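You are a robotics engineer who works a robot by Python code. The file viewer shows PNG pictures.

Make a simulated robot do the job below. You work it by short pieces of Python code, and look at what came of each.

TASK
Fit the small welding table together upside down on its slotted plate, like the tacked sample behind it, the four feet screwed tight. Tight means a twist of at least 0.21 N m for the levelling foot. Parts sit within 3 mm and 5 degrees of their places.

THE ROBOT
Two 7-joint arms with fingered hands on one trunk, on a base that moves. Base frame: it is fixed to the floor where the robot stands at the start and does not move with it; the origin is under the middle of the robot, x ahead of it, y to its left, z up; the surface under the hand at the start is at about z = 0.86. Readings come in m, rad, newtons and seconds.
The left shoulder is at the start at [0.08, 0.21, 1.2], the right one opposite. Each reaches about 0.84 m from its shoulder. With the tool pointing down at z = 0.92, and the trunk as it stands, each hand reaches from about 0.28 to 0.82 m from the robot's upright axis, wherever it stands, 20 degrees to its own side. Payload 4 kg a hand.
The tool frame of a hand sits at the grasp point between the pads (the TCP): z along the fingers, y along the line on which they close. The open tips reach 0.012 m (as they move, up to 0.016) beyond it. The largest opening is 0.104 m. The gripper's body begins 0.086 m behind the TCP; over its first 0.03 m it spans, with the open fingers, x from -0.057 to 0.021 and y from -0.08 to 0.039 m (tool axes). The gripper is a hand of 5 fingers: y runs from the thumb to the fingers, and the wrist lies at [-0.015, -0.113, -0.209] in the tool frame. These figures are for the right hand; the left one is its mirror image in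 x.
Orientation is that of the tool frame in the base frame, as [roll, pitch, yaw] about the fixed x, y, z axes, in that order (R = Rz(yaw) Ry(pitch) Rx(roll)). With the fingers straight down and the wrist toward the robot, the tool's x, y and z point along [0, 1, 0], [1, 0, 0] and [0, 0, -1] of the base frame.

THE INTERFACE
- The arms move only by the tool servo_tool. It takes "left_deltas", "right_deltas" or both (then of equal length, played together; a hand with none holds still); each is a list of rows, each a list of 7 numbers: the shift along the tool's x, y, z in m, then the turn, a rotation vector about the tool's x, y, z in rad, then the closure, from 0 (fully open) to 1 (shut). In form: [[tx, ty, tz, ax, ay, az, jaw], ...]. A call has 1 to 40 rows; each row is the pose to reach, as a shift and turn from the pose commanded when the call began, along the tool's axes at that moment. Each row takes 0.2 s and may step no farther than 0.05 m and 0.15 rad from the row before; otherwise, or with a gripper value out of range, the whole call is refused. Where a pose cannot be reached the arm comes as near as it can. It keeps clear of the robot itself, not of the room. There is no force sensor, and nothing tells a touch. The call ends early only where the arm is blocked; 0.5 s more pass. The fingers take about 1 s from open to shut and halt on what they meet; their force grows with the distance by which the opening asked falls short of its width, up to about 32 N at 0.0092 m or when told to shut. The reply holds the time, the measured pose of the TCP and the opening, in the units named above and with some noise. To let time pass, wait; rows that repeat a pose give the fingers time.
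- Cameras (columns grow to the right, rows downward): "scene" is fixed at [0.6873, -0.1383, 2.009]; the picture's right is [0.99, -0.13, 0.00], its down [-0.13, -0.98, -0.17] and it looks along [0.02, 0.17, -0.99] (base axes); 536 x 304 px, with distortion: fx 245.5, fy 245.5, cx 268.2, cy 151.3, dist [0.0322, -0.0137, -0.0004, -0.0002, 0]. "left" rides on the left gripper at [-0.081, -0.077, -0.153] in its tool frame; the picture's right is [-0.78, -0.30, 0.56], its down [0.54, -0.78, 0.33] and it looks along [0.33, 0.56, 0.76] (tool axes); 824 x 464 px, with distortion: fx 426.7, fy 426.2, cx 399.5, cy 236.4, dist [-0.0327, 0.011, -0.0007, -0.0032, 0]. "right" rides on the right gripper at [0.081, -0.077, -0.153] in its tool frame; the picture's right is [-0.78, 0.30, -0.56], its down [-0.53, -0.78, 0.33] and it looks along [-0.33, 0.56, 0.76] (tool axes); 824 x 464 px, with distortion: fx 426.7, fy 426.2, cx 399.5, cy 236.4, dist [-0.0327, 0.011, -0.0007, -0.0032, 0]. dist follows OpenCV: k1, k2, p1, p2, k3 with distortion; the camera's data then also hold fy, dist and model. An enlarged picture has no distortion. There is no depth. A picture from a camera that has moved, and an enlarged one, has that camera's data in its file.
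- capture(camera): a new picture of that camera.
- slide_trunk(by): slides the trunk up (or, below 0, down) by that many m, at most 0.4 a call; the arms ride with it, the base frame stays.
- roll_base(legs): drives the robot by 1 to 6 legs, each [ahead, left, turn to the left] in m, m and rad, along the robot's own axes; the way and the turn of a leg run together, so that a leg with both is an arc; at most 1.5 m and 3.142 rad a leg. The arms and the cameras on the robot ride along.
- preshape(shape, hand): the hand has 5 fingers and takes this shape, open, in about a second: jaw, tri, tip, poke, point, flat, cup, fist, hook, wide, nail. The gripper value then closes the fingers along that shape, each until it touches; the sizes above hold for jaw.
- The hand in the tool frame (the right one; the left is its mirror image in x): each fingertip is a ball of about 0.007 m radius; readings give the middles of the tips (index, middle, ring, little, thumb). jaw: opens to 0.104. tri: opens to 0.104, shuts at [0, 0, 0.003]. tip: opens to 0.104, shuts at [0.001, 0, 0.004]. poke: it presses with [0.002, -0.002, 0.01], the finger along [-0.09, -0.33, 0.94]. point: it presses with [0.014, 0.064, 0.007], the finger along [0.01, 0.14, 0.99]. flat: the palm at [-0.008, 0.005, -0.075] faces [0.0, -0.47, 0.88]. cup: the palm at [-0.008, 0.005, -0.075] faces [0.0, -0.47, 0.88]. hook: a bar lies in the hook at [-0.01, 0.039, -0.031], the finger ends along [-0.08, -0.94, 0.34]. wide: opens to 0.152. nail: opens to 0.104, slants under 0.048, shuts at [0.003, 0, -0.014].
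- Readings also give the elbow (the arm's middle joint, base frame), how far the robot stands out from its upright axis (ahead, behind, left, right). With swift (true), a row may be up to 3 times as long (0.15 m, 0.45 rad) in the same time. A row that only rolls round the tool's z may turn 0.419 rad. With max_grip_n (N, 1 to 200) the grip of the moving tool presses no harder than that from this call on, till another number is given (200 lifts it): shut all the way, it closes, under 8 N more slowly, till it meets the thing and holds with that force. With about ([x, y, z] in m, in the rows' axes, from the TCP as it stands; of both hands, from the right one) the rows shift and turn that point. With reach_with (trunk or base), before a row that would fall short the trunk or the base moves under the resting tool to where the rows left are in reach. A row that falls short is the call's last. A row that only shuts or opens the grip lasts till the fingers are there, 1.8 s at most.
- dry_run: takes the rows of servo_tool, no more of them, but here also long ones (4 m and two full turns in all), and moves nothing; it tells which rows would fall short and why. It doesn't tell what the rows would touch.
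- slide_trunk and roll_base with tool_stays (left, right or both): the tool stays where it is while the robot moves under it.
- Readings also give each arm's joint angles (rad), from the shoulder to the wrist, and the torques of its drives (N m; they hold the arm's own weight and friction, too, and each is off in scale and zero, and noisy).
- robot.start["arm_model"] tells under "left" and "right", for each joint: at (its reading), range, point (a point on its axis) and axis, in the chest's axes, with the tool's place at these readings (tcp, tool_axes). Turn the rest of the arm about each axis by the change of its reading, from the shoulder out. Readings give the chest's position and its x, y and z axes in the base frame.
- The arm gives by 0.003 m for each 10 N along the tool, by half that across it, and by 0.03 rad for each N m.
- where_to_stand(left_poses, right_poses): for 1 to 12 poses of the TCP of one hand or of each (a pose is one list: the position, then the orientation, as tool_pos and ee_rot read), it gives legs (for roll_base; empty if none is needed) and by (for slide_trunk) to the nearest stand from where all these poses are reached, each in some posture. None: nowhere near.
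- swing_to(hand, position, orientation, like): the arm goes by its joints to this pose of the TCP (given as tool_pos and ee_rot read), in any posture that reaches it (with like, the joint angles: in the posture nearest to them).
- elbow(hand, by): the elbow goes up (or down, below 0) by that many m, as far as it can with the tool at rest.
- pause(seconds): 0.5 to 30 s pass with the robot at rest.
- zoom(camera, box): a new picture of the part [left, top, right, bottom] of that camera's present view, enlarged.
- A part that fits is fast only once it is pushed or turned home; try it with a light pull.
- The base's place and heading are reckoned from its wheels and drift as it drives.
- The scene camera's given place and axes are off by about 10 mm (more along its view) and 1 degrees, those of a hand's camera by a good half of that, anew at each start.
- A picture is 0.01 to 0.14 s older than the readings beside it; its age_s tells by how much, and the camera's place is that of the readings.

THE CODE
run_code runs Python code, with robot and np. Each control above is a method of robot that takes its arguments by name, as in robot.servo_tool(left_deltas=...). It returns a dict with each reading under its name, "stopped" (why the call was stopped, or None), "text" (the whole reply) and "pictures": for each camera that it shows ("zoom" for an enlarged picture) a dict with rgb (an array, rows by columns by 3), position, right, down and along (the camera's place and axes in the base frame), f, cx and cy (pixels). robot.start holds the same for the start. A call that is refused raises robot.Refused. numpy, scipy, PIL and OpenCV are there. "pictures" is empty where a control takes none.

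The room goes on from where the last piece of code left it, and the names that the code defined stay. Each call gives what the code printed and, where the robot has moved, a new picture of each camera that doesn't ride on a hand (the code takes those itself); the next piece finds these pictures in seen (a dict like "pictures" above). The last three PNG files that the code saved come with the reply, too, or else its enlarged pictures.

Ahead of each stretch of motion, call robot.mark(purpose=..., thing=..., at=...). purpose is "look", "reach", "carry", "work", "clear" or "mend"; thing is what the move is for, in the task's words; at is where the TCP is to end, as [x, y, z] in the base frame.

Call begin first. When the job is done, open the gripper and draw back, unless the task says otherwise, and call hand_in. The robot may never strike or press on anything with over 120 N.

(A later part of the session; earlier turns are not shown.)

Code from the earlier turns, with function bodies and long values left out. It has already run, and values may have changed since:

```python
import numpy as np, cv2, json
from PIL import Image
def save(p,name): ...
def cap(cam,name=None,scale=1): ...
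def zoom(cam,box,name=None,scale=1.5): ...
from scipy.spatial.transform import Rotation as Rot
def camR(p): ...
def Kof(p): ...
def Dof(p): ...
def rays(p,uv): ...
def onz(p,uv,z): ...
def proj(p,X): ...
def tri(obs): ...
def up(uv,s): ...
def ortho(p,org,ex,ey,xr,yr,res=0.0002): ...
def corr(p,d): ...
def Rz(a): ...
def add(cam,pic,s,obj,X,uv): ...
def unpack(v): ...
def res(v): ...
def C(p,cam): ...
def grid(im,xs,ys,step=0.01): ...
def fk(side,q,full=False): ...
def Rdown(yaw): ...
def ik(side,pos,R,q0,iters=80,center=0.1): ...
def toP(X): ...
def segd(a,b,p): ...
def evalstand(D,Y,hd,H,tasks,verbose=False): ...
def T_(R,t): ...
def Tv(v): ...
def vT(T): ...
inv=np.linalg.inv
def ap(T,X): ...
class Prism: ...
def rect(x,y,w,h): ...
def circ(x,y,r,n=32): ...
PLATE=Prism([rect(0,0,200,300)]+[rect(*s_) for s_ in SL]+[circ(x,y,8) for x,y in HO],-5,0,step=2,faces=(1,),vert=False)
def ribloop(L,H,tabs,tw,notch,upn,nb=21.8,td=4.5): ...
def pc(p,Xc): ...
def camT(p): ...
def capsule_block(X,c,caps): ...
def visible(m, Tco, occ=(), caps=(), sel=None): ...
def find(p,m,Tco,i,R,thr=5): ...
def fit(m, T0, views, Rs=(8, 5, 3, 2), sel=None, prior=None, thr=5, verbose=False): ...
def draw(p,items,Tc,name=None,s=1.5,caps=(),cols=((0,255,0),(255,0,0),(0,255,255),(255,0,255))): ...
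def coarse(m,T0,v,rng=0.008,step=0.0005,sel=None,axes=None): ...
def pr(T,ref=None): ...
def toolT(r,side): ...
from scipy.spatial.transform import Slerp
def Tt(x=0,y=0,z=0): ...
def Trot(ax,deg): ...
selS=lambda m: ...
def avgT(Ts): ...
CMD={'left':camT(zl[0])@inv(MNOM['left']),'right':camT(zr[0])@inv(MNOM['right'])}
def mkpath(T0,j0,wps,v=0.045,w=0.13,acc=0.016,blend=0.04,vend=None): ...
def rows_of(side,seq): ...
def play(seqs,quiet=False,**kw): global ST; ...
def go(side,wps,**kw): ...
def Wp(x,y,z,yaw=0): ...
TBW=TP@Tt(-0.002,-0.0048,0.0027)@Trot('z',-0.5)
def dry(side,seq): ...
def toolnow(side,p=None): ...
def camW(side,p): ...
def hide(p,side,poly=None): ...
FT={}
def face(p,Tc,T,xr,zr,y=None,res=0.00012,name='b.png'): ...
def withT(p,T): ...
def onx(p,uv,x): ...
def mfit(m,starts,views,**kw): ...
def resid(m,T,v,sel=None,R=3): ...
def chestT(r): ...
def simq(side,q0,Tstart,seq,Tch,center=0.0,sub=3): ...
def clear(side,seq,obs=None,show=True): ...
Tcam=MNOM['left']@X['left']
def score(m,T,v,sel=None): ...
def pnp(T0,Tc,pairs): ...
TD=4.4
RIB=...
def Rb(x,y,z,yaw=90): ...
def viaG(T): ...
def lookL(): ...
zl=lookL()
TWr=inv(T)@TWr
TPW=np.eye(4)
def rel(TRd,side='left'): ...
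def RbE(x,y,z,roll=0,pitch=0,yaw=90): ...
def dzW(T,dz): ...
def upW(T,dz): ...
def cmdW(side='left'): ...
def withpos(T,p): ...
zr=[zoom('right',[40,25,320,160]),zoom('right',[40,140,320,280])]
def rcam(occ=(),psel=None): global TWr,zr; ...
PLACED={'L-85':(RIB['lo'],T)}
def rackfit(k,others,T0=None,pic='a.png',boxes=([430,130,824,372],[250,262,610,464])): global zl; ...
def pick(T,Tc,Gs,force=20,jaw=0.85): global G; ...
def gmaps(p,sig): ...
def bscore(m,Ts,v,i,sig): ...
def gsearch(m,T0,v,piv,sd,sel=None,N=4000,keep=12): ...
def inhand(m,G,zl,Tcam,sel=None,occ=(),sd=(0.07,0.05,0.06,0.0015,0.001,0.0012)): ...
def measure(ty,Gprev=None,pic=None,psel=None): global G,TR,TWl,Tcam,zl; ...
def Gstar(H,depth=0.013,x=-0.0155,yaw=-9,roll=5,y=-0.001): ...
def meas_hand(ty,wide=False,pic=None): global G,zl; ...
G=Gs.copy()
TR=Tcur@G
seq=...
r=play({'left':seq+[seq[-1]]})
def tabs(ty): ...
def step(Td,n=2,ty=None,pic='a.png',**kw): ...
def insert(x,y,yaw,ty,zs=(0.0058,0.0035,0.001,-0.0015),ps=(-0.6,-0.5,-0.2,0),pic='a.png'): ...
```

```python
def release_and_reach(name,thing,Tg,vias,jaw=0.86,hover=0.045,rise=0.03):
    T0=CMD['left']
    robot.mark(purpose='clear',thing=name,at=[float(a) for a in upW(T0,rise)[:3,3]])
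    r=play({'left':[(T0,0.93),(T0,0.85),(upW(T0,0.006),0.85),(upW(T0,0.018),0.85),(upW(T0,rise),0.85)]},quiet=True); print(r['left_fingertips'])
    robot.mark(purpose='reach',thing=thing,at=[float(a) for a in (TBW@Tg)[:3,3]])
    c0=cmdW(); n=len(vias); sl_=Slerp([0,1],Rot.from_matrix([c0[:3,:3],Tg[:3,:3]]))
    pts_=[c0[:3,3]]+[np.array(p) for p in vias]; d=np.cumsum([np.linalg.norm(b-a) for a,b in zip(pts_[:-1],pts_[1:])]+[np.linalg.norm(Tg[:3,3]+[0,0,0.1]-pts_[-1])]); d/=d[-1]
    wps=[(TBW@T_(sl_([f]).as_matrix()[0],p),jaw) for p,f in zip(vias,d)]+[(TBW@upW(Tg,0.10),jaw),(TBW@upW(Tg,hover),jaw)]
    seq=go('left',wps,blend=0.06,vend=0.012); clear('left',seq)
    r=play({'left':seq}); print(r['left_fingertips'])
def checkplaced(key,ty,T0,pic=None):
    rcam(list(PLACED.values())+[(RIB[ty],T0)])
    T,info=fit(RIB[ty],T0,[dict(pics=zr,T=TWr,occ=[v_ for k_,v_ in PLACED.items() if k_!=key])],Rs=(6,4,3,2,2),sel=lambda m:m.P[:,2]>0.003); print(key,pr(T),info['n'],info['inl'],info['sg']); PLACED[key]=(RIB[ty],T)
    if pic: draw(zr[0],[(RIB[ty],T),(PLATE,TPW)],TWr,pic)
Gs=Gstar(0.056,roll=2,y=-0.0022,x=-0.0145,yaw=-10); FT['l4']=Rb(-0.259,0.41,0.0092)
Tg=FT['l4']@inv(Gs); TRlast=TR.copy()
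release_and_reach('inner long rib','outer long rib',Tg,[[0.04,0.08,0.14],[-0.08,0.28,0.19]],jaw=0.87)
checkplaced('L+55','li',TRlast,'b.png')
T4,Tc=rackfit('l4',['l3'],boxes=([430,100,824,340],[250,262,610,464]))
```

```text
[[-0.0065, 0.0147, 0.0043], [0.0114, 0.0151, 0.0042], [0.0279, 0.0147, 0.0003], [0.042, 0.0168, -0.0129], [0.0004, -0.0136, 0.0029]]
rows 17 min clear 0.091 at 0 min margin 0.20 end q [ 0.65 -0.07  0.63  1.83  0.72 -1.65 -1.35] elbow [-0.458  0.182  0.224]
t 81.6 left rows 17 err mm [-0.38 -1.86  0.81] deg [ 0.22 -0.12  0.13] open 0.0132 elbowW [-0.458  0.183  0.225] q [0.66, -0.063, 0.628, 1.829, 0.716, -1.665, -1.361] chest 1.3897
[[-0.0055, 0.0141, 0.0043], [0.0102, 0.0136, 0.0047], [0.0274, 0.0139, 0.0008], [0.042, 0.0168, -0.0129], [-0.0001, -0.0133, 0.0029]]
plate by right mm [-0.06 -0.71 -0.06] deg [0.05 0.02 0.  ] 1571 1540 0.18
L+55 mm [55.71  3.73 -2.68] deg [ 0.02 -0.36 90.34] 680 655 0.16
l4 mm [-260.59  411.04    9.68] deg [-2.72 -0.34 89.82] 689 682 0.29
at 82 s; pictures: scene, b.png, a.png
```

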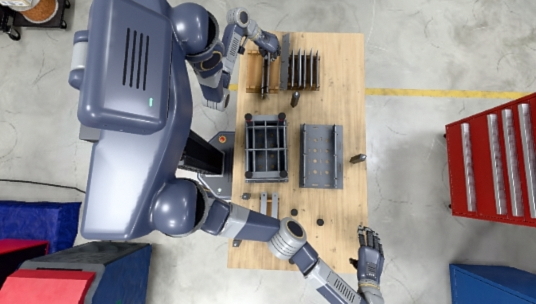

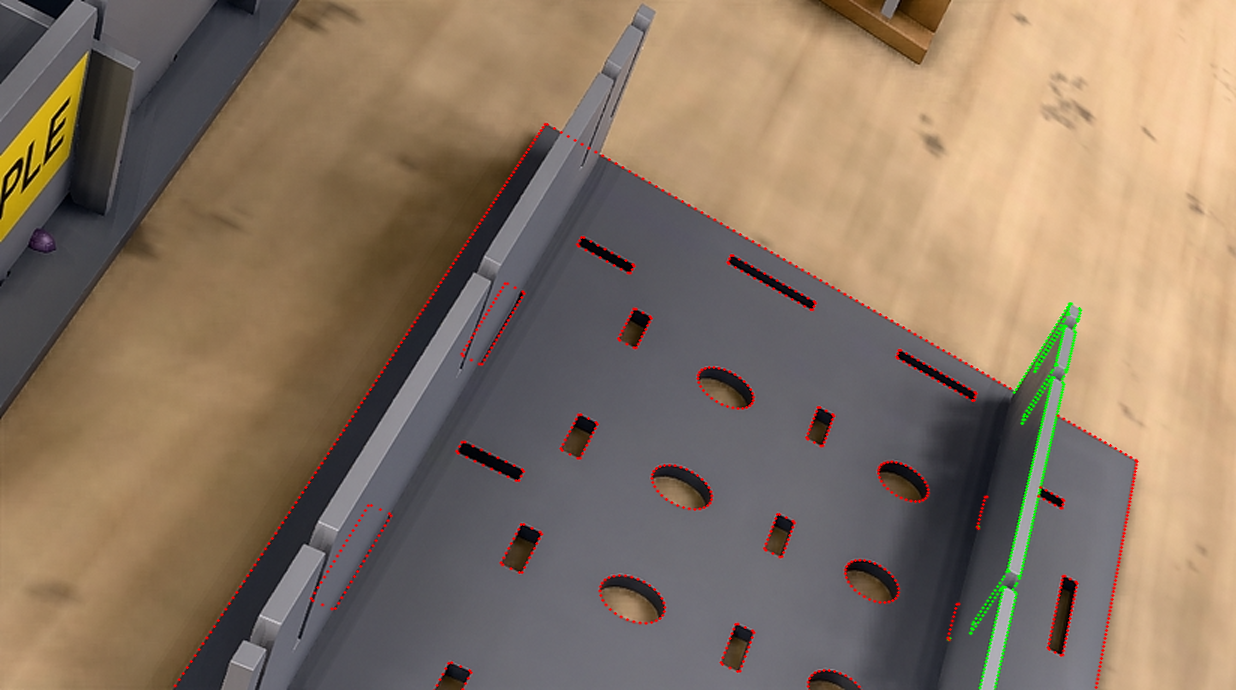

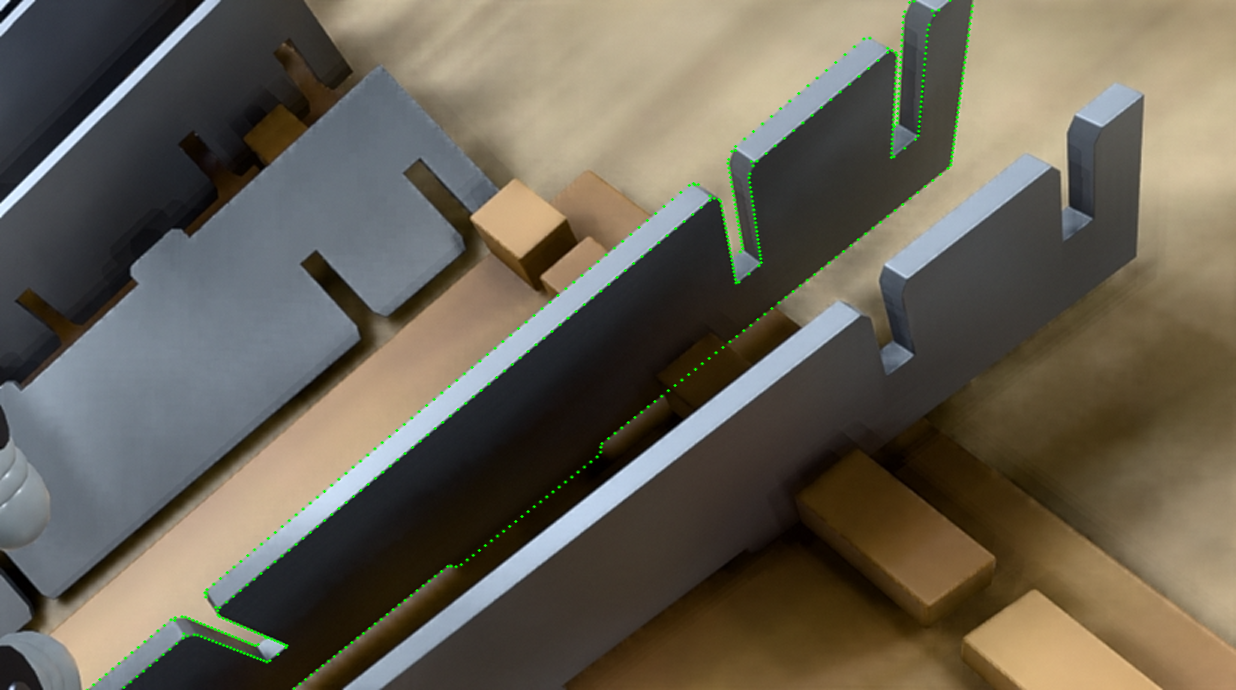

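```python
PLACED['L+55']=(RIB['li'],TRlast)
def upright(T,H,depth=0.013):
    p=ap(T,[0,0,H-depth]); e=Rot.from_matrix(T[:3,:3]).as_euler('xyz',degrees=True); U=RbE(0,0,0,0,e[1],e[2]); U[:3,3]=p-U[:3,:3]@[0,0,H-depth]; return U
def pick(T,Tc,Gs,ty,H,force=24,jaw=0.87,depth=0.013):
    global G,TR
    Tg=CMD['left']@inv(Tc@inv(Tcam))@upright(T,H,depth)@inv(Gs); G=Gs.copy()
    seq=go('left',[(Tg,jaw)],acc=0.011,vend=0.006); seq+=[(Tg,1)]
    r=play({'left':seq},max_grip_n=force); print(r['left_fingertips']); meas_hand(ty,pic='a.png'); TR=camW('left',zl[0])@inv(Tcam)@G; print('RIB',pr(TR)); return Tg
Tg=pick(T4,Tc,Gs,'lo',0.056,force=28)
```

```text
t 84.2 left rows 6 err mm [-0.51 -0.54  0.45] deg [ 0.1  -0.05  0.38] open 0.0011 elbowW [-0.468  0.175  0.227] q [0.646, -0.12, 0.606, 1.712, 0.744, -1.508, -1.445] chest 1.3897
[[-0.0016, 0.0075, 0.0033], [0.012, 0.0064, 0.0033], [0.0279, 0.0038, -0.0006], [0.0417, 0.0043, -0.0132], [-0.0006, -0.0051, 0.0023]]
in hand mm [-13.43  -1.23  42.76] deg [-173.18    0.5   -10.57] 600 511 0.42
RIB mm [-260.28  410.52   11.08] deg [ 4.64 -0.87 90.22]
at 84 s; pictures: scene, a.png
```

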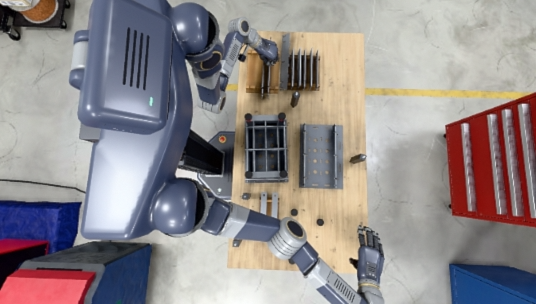

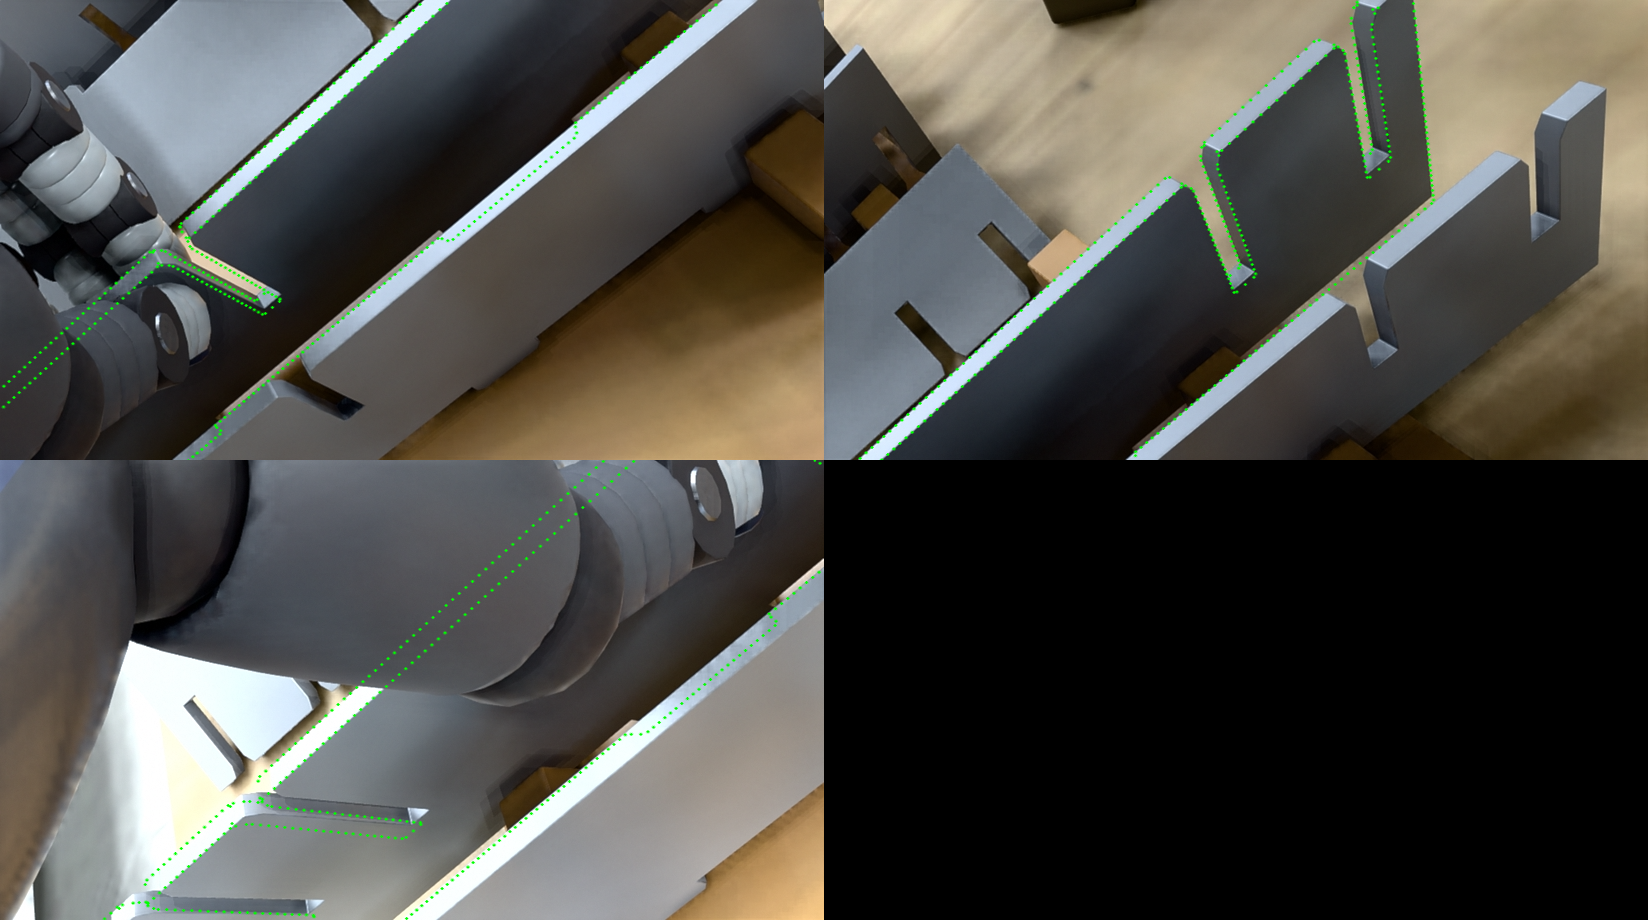

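```python
robot.mark(purpose='carry',thing='outer long rib',at=[float(a) for a in (TBW@Rb(0.085,0,0)@inv(G))[:3,3]])
T1=rel(RbE(-0.260,0.4105,0.036,4,0.8,90.2)); T2=rel(RbE(-0.252,0.42,0.085,0,2.5,90))
r=play({'left':go('left',[(T1,1),(T2,1)],acc=0.007,blend=0.01)},max_grip_n=25); print(r['left_fingertips']); meas_hand('lo',pic='a.png')
```

```text
t 86.2 left rows 7 err mm [ 1.22 -0.92  0.25] deg [ 0.47  0.04 -0.15] open 0.0006 elbowW [-0.435  0.199  0.221] q [0.705, 0.03, 0.686, 1.817, 0.773, -1.789, -1.368] chest 1.3897
[[-0.0045, 0.0078, 0.0035], [0.0109, 0.006, 0.0042], [0.0273, 0.0017, -0.0017], [0.0417, 0.0043, -0.0132], [-0.0014, -0.0041, 0.002]]
in hand mm [-5.47 -2.79 45.72] deg [-172.31   13.24  -18.67] 571 396 0.48
at 86 s; pictures: scene, a.png
```

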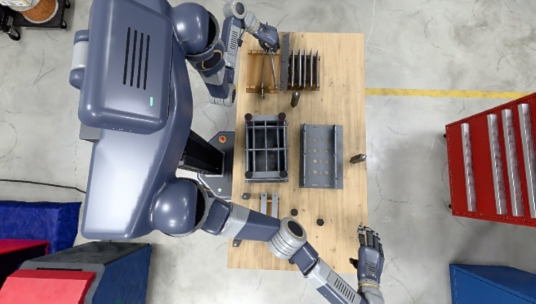

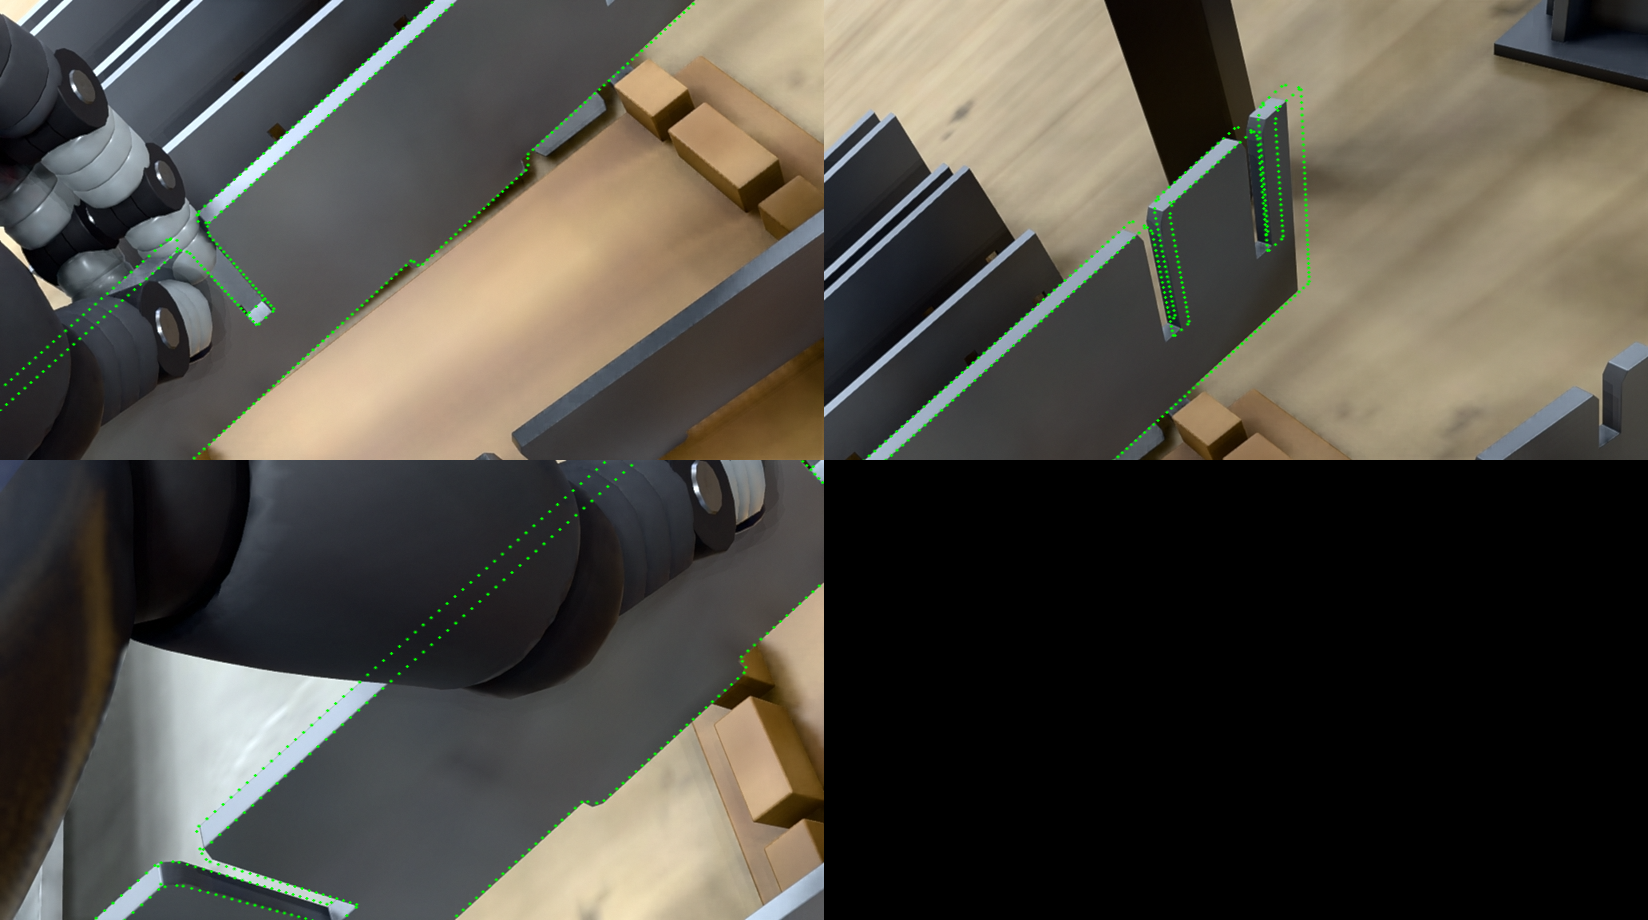

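```python
info=meas_hand('lo',wide=True)
TR=camW('left',zl[0])@inv(Tcam)@G; print(pr(TR),ap(TR,np.array([[-0.145,0,0],[0.145,0,0]])))
r=robot.pause(seconds=0.5); ST=r; print(r['time'],r['left_fingertips']); info=meas_hand('lo',wide=True,pic='a.png')
```

```text
in hand mm [-4.13 -2.39 47.39] deg [-171.85   14.06  -19.23] 727 684 0.29
mm [-250.63  430.98   80.36] deg [  2.02 -10.16 100.61] [[-0.2244  0.2907  0.0548]
 [-0.2769  0.5713  0.1059]]
86.7 [[-0.005, 0.0075, 0.003], [0.0118, 0.0057, 0.0032], [0.0282, 0.0018, -0.0011], [0.0422, 0.0042, -0.0128], [-0.0002, -0.0043, 0.0014]]
in hand mm [-1.7  -3.87 47.41] deg [-171.57   17.57  -18.63] 782 725 0.31
at 87 s; pictures: scene, a.png
```

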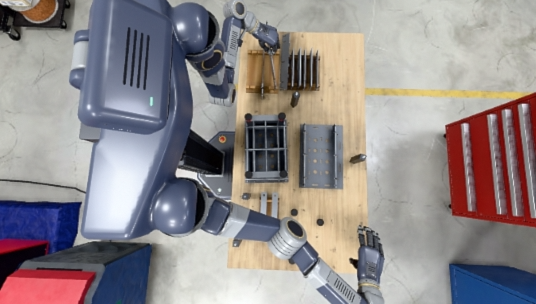

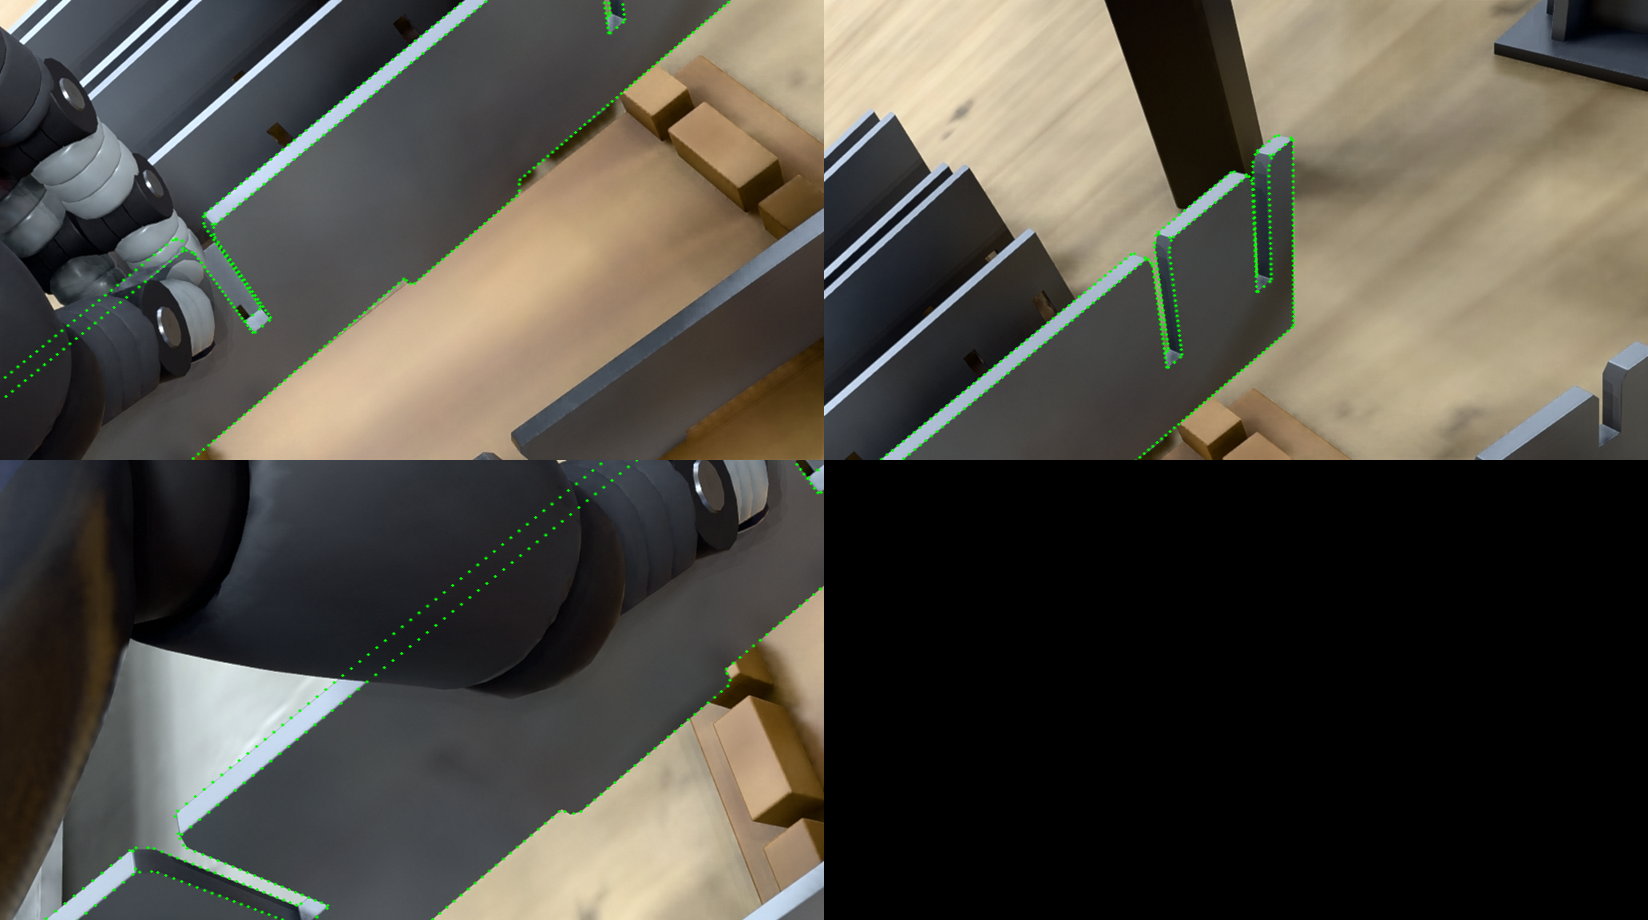

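```python
TR=camW('left',zl[0])@inv(Tcam)@G; print(pr(TR),ap(inv(G),np.array([[-0.005,0,0.003],[0.011,0,0.003]])))
robot.mark(purpose='mend',thing='outer long rib',at=[float(a) for a in rel(Rb(-0.229,0.41,0.01))[:3,3]])
T1=rel(RbE(-0.229,0.415,0.043,0,-10,90))
seq=go('left',[(T1,1)],acc=0.014,w=0.08); print(len(seq))
r=play({'left':seq},max_grip_n=21); print(r['left_fingertips']); info=meas_hand('lo',wide=True,pic='a.png')
TR=camW('left',zl[0])@inv(Tcam)@G; print(pr(TR),ap(TR,np.array([[-0.09,0,0],[0.09,0,0]])))
```

```text
mm [-251.72  433.49   79.92] deg [  2.21 -13.69 100.39] [[ 0.0092  0.0038  0.0436]
 [ 0.0237 -0.0019  0.0398]]
6
t 88.4 left rows 6 err mm [ 0.83 -0.61  1.12] deg [-0.07  0.09  0.11] open 0.0 elbowW [-0.424  0.21   0.225] q [0.693, 0.084, 0.663, 1.609, 0.787, -1.813, -1.552] chest 1.391
[[-0.0074, 0.0075, 0.0037], [0.011, 0.0052, 0.0047], [0.0272, 0.0008, -0.0004], [0.0422, 0.0042, -0.0128], [-0.0012, -0.0058, 0.0031]]
in hand mm [-0.18 -2.89 49.  ] deg [-174.8    17.96  -13.33] 800 754 0.23
mm [-226.13  414.36   42.5 ] deg [ -4.34 -11.23  84.9 ] [[-0.234   0.3264  0.025 ]
 [-0.2183  0.5023  0.06  ]]
at 88 s; pictures: scene, a.png
```

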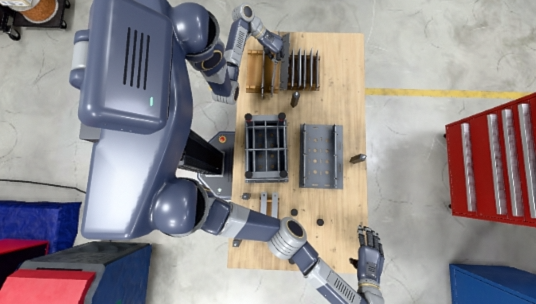

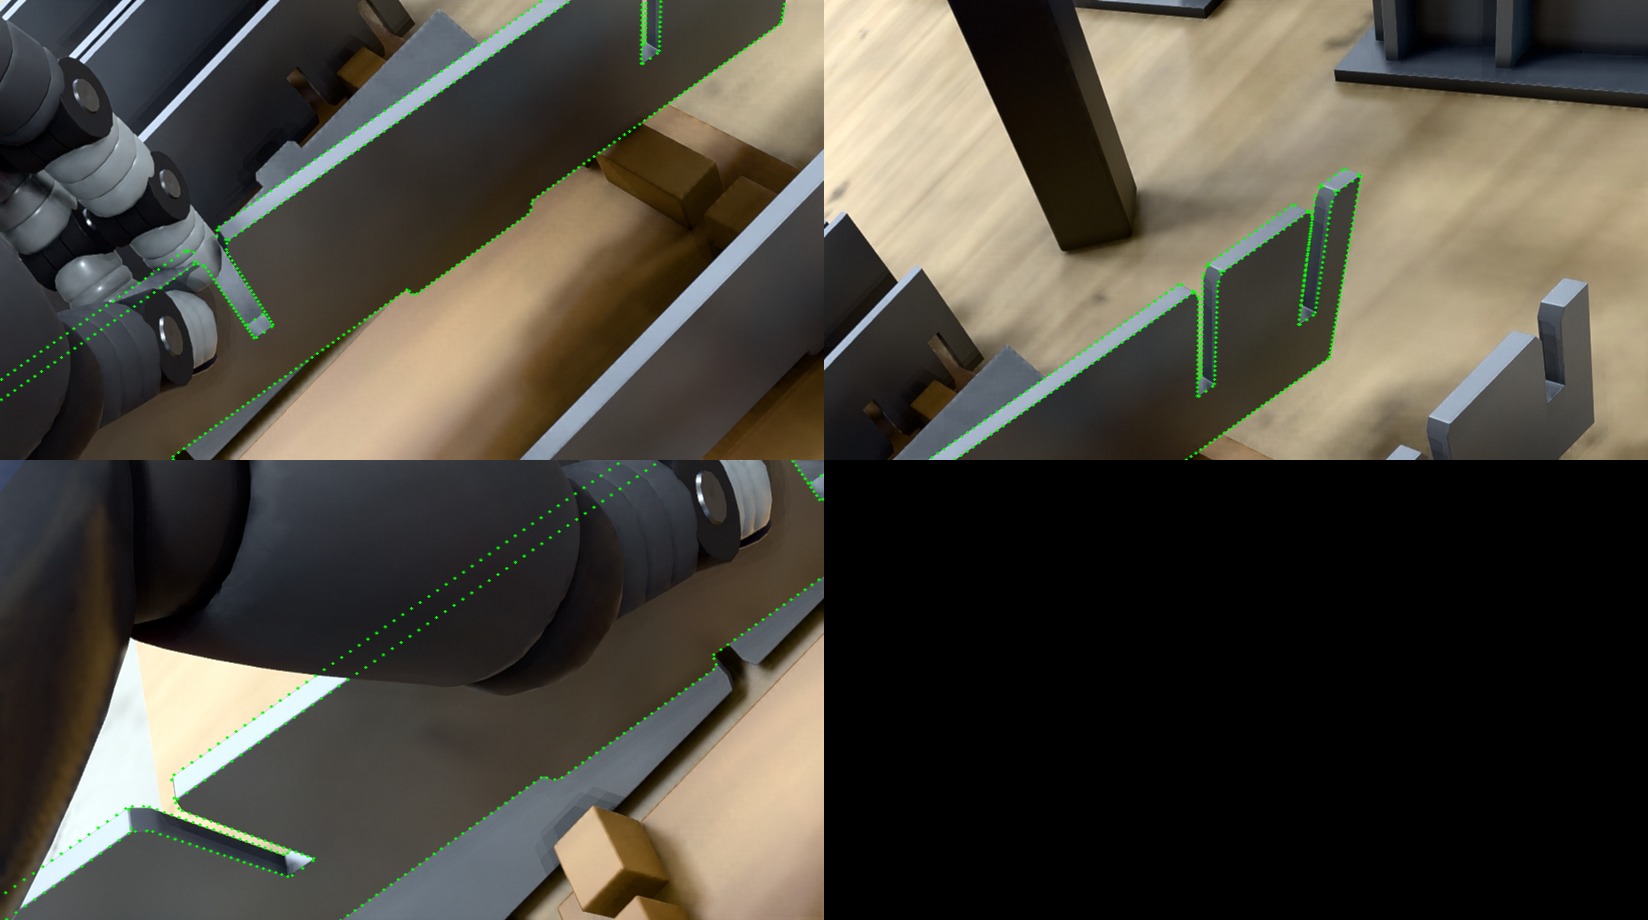

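```python
for i in range(2):
    r=robot.pause(seconds=0.6); ST=r; print(r['time'],r['left_fingertips']); info=meas_hand('lo')
TR=camW('left',zl[0])@inv(Tcam)@G; print(pr(TR),ap(TR,np.array([[-0.09,0,0],[0.09,0,0]])),ap(inv(G),np.array([[-0.005,0,0.003],[0.011,0,0.003]])))
Image.fromarray(zl[1]['rgb']).save('a.png')
```

```text
89.0 [[-0.0074, 0.0075, 0.0037], [0.011, 0.0052, 0.0047], [0.0272, 0.0008, -0.0004], [0.0422, 0.0042, -0.0128], [-0.0012, -0.0058, 0.0031]]
in hand mm [-0.02 -3.04 49.02] deg [-174.75   18.16  -13.14] 798 749 0.21
89.6 [[-0.0039, 0.0064, 0.0039], [0.0113, 0.0039, 0.003], [0.0271, -0.0005, -0.0007], [0.0422, 0.0042, -0.0128], [0.0013, -0.0054, 0.0026]]
in hand mm [ 2.83 -4.5  48.47] deg [-173.6    20.54  -17.2 ] 771 744 0.24
mm [-226.67  417.78   42.39] deg [ -2.7  -13.15  89.03] [[-0.2281  0.3301  0.0219]
 [-0.2252  0.5054  0.0629]] [[ 0.0077  0.0031  0.0456]
 [ 0.022  -0.0022  0.0408]]
at 90 s; pictures: scene, a.png
```

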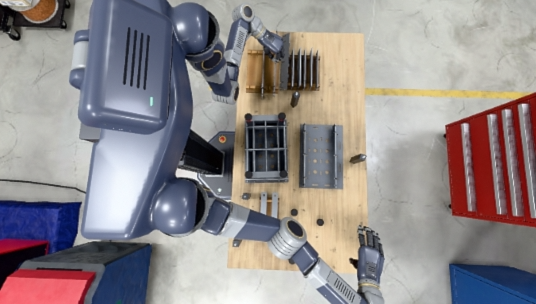

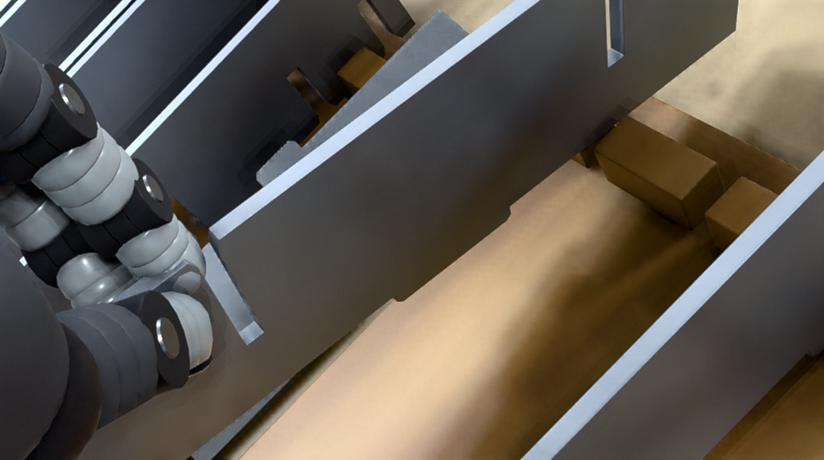

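```python
T1=rel(RbE(-0.2280,0.416,0.034,-1.5,-12,89.6)); T2=rel(RbE(-0.2284,0.414,0.027,-0.5,-9,89.9))
r=play({'left':[(T1,1),(T2,1)]}); print(r['left_fingertips']); info=meas_hand('lo',pic='a.png')
TR=camW('left',zl[0])@inv(Tcam)@G; print(pr(TR),ap(TR,np.array([[-0.09,0,0],[0.09,0,0]])))
```

```text
t 90.5 left rows 2 err mm [ 1.7  -0.75 -0.09] deg [-0.09 -0.32  0.13] open 0.0 elbowW [-0.415  0.218  0.221] q [0.707, 0.126, 0.665, 1.518, 0.745, -1.827, -1.527] chest 1.391
[[-0.0026, 0.0063, 0.0033], [0.0113, 0.0039, 0.003], [0.0279, -0.0012, -0.002], [0.0422, 0.0042, -0.0128], [0.0011, -0.0065, 0.0021]]
in hand mm [ 4.22 -5.   48.31] deg [-173.51   21.06  -17.29] 776 739 0.23
mm [-228.85  416.2    25.86] deg [-0.35 -9.07 89.97] [[-0.2289  0.3273  0.0117]
 [-0.2288  0.5051  0.04  ]]
at 90 s; pictures: scene, a.png
```

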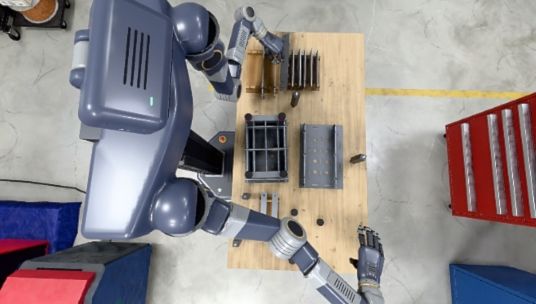

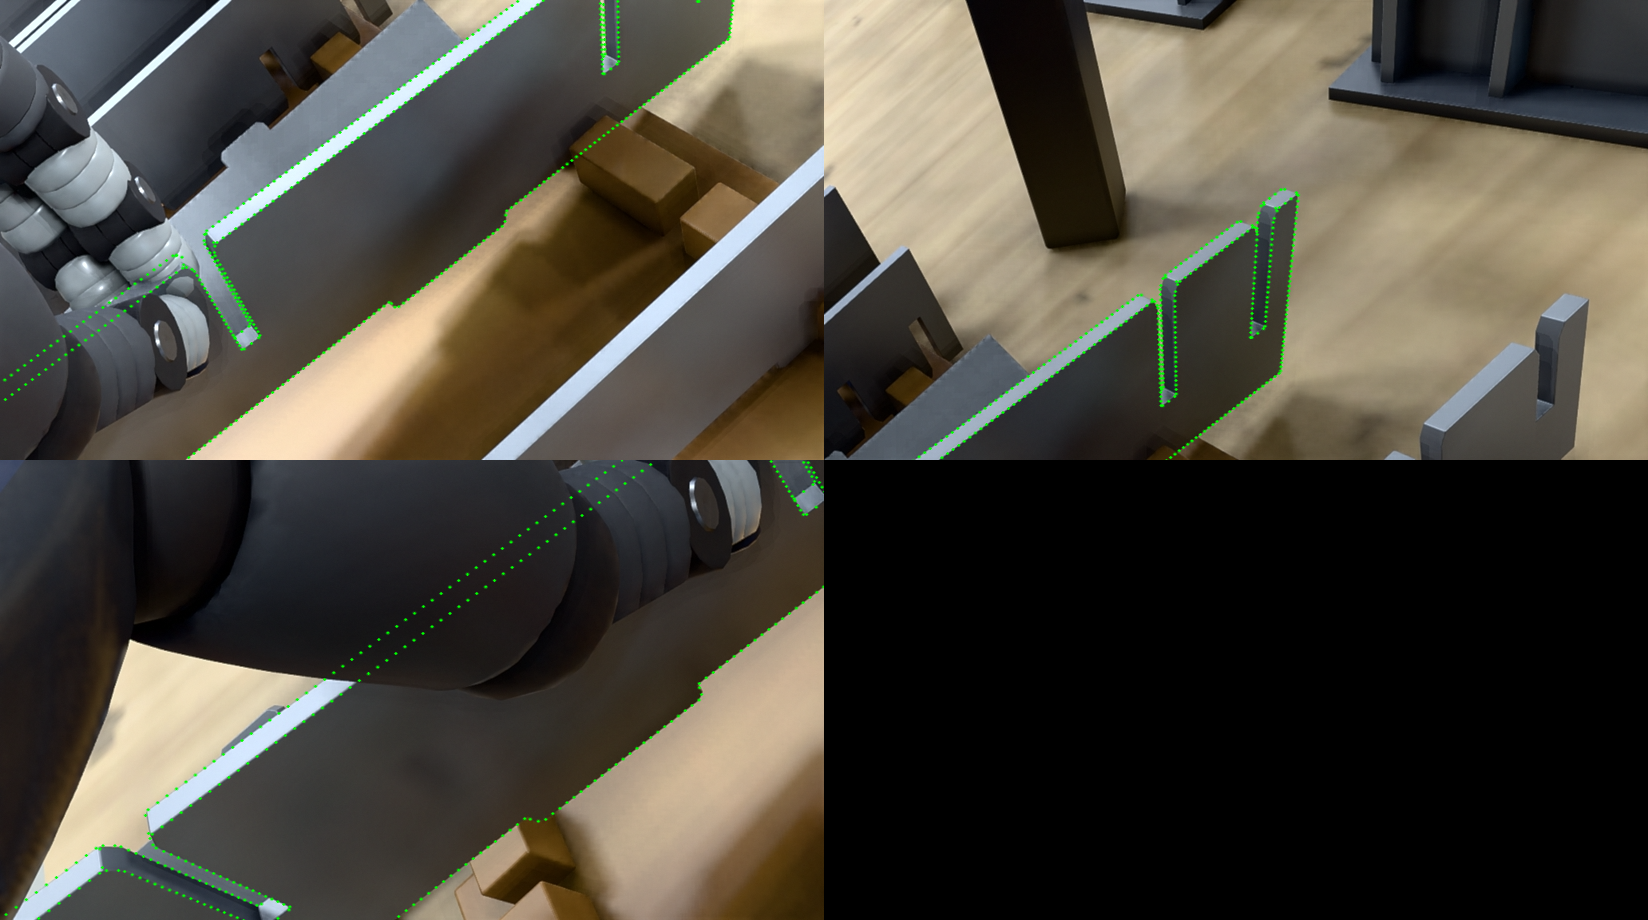

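```python
T1=rel(RbE(-0.2288,0.415,0.018,0,-6,90.0)); T2=rel(RbE(-0.2288,0.414,0.013,0,-3.5,90.0))
r=play({'left':[(T1,1),(T2,1)]}); print(r['left_fingertips']); info=meas_hand('lo',pic='a.png')
TR=camW('left',zl[0])@inv(Tcam)@G; print(pr(TR),ap(TR,np.array([[-0.09,0,0],[0.09,0,0]])))
```

```text
t 91.4 left rows 2 err mm [-0.09 -1.11 -1.79] deg [ 0.13  0.05 -0.18] open 0.0004 elbowW [-0.399  0.23   0.227] q [0.747, 0.187, 0.679, 1.396, 0.709, -1.866, -1.541] chest 1.391
[[-0.0026, 0.0063, 0.0033], [0.0113, 0.0039, 0.003], [0.0279, -0.0012, -0.002], [0.0422, 0.0042, -0.0128], [0.0011, -0.0065, 0.0021]]
in hand mm [ 5.18 -4.91 48.1 ] deg [-173.87   22.    -17.5 ] 749 715 0.22
mm [-230.57  415.52   15.15] deg [-0.32 -4.83 90.47] [[-0.2298  0.3258  0.0076]
 [-0.2313  0.5052  0.0227]]
at 91 s; pictures: scene, a.png
```

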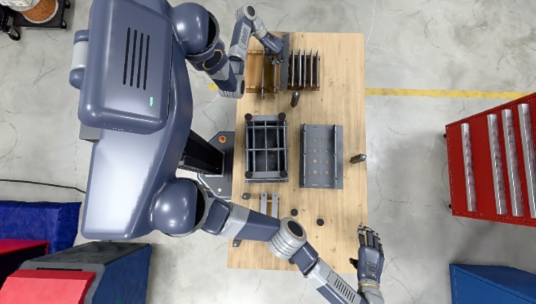

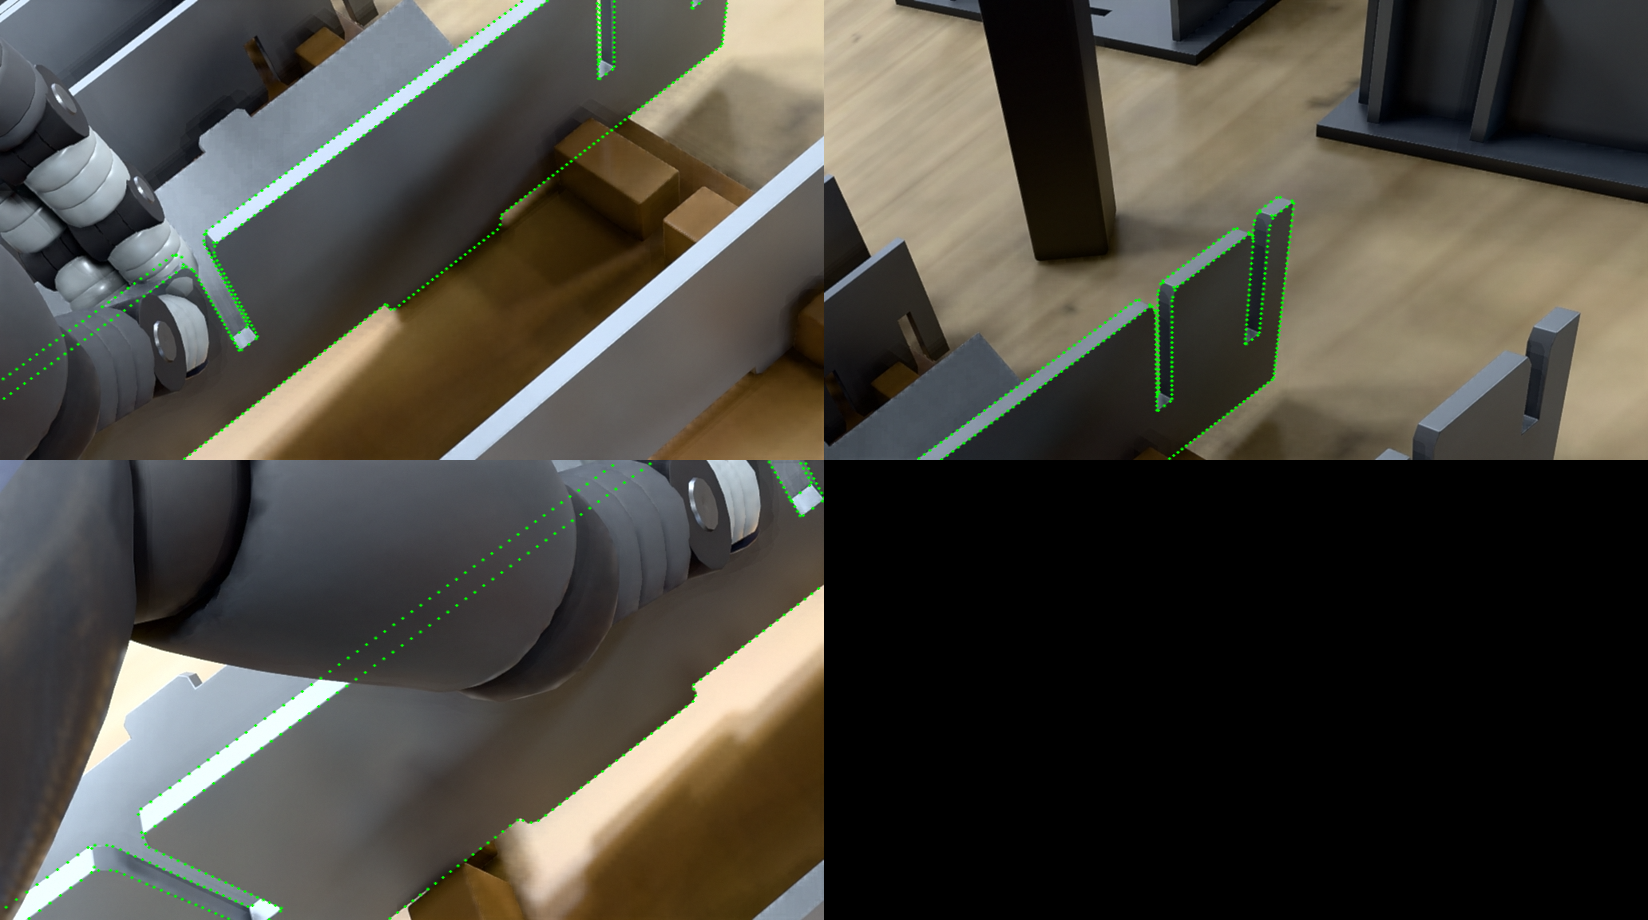

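```python
T1=rel(RbE(-0.2297,0.4155,0.0140,0,-4.2,89.95)); T2=rel(RbE(-0.2297,0.4155,0.0110,0,-3,89.95)); T3=rel(RbE(-0.2297,0.4155,0.0085,0,-2,89.95))
r=play({'left':[(T1,1),(T2,1),(T3,1)]}); print(r['left_fingertips']); info=meas_hand('lo',pic='a.png')
TR=camW('left',zl[0])@inv(Tcam)@G; print(pr(TR),ap(TR,np.array([[-0.09,0,0],[0.09,0,0]])))
```

```text
t 92.4 left rows 3 err mm [-0.09 -1.87 -3.71] deg [ 0.02  0.13 -0.45] open 0.0 elbowW [-0.388  0.242  0.227] q [0.78, 0.236, 0.681, 1.312, 0.674, -1.888, -1.555] chest 1.3896
[[-0.0106, 0.0069, 0.0037], [0.011, 0.0042, 0.0027], [0.0268, -0.002, -0.0023], [0.0422, 0.0042, -0.0128], [-0.0019, -0.0067, 0.0028]]
in hand mm [ 4.29 -5.41 46.78] deg [-173.07   24.29  -17.83] 777 747 0.24
mm [-231.01  415.18   11.4 ] deg [ 0.94 -4.3  90.73] [[-0.2299  0.3254  0.0047]
 [-0.2322  0.5049  0.0181]]
at 92 s; pictures: scene, a.png
```

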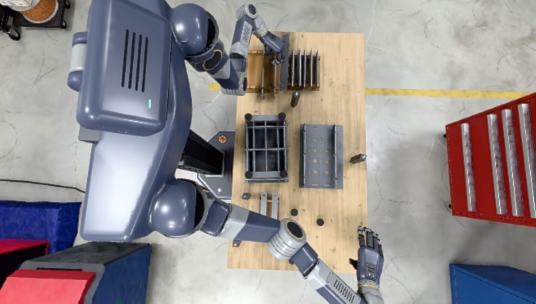

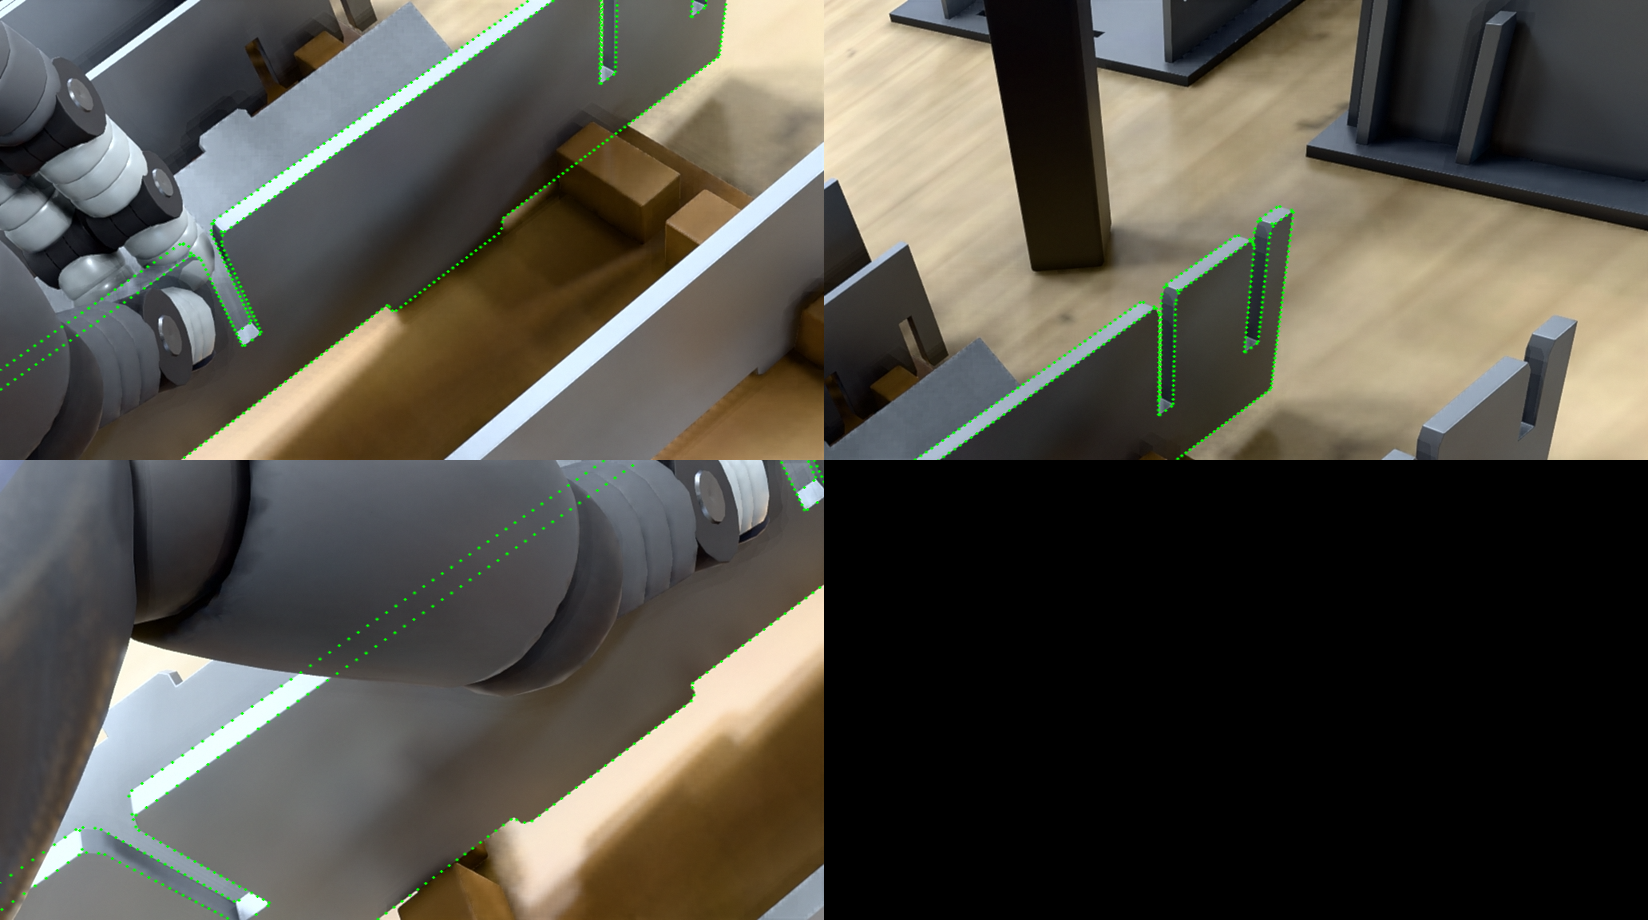

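```python
T0=toolnow('left',zl[0]); 
T1=rel(RbE(-0.2305,0.4152,0.0165,0.5,-4.3,90.4)); T2=rel(RbE(-0.2290,0.4152,0.0160,0,-4.3,89.6)); T3=rel(RbE(-0.2285,0.4152,0.0135,0,-4.0,89.3))
r=play({'left':[(T1,1),(T2,1),(T3,1)]}); print(r['left_fingertips']); info=meas_hand('lo',pic='a.png')
TR=camW('left',zl[0])@inv(Tcam)@G; print(pr(TR),ap(TR,np.array([[-0.09,0,0],[0.09,0,0]])))
```

```text
t 93.3 left rows 3 err mm [ 0.08  0.05 -1.18] deg [ 0.08  0.34 -0.36] open 0.0 elbowW [-0.387  0.247  0.23 ] q [0.784, 0.248, 0.675, 1.295, 0.674, -1.902, -1.578] chest 1.3906
[[-0.0056, 0.0088, 0.0039], [0.0111, 0.0045, 0.0039], [0.027, -0.0007, -0.0022], [0.0422, 0.0042, -0.0128], [-0.0003, -0.006, 0.003]]
in hand mm [ 1.94 -6.82 48.21] deg [-171.11   21.57  -18.68] 788 760 0.27
mm [-229.21  412.61   10.16] deg [ 2.37 -1.31 89.81] [[-0.2295  0.3226  0.0081]
 [-0.2289  0.5026  0.0122]]
at 93 s; pictures: scene, a.png
```

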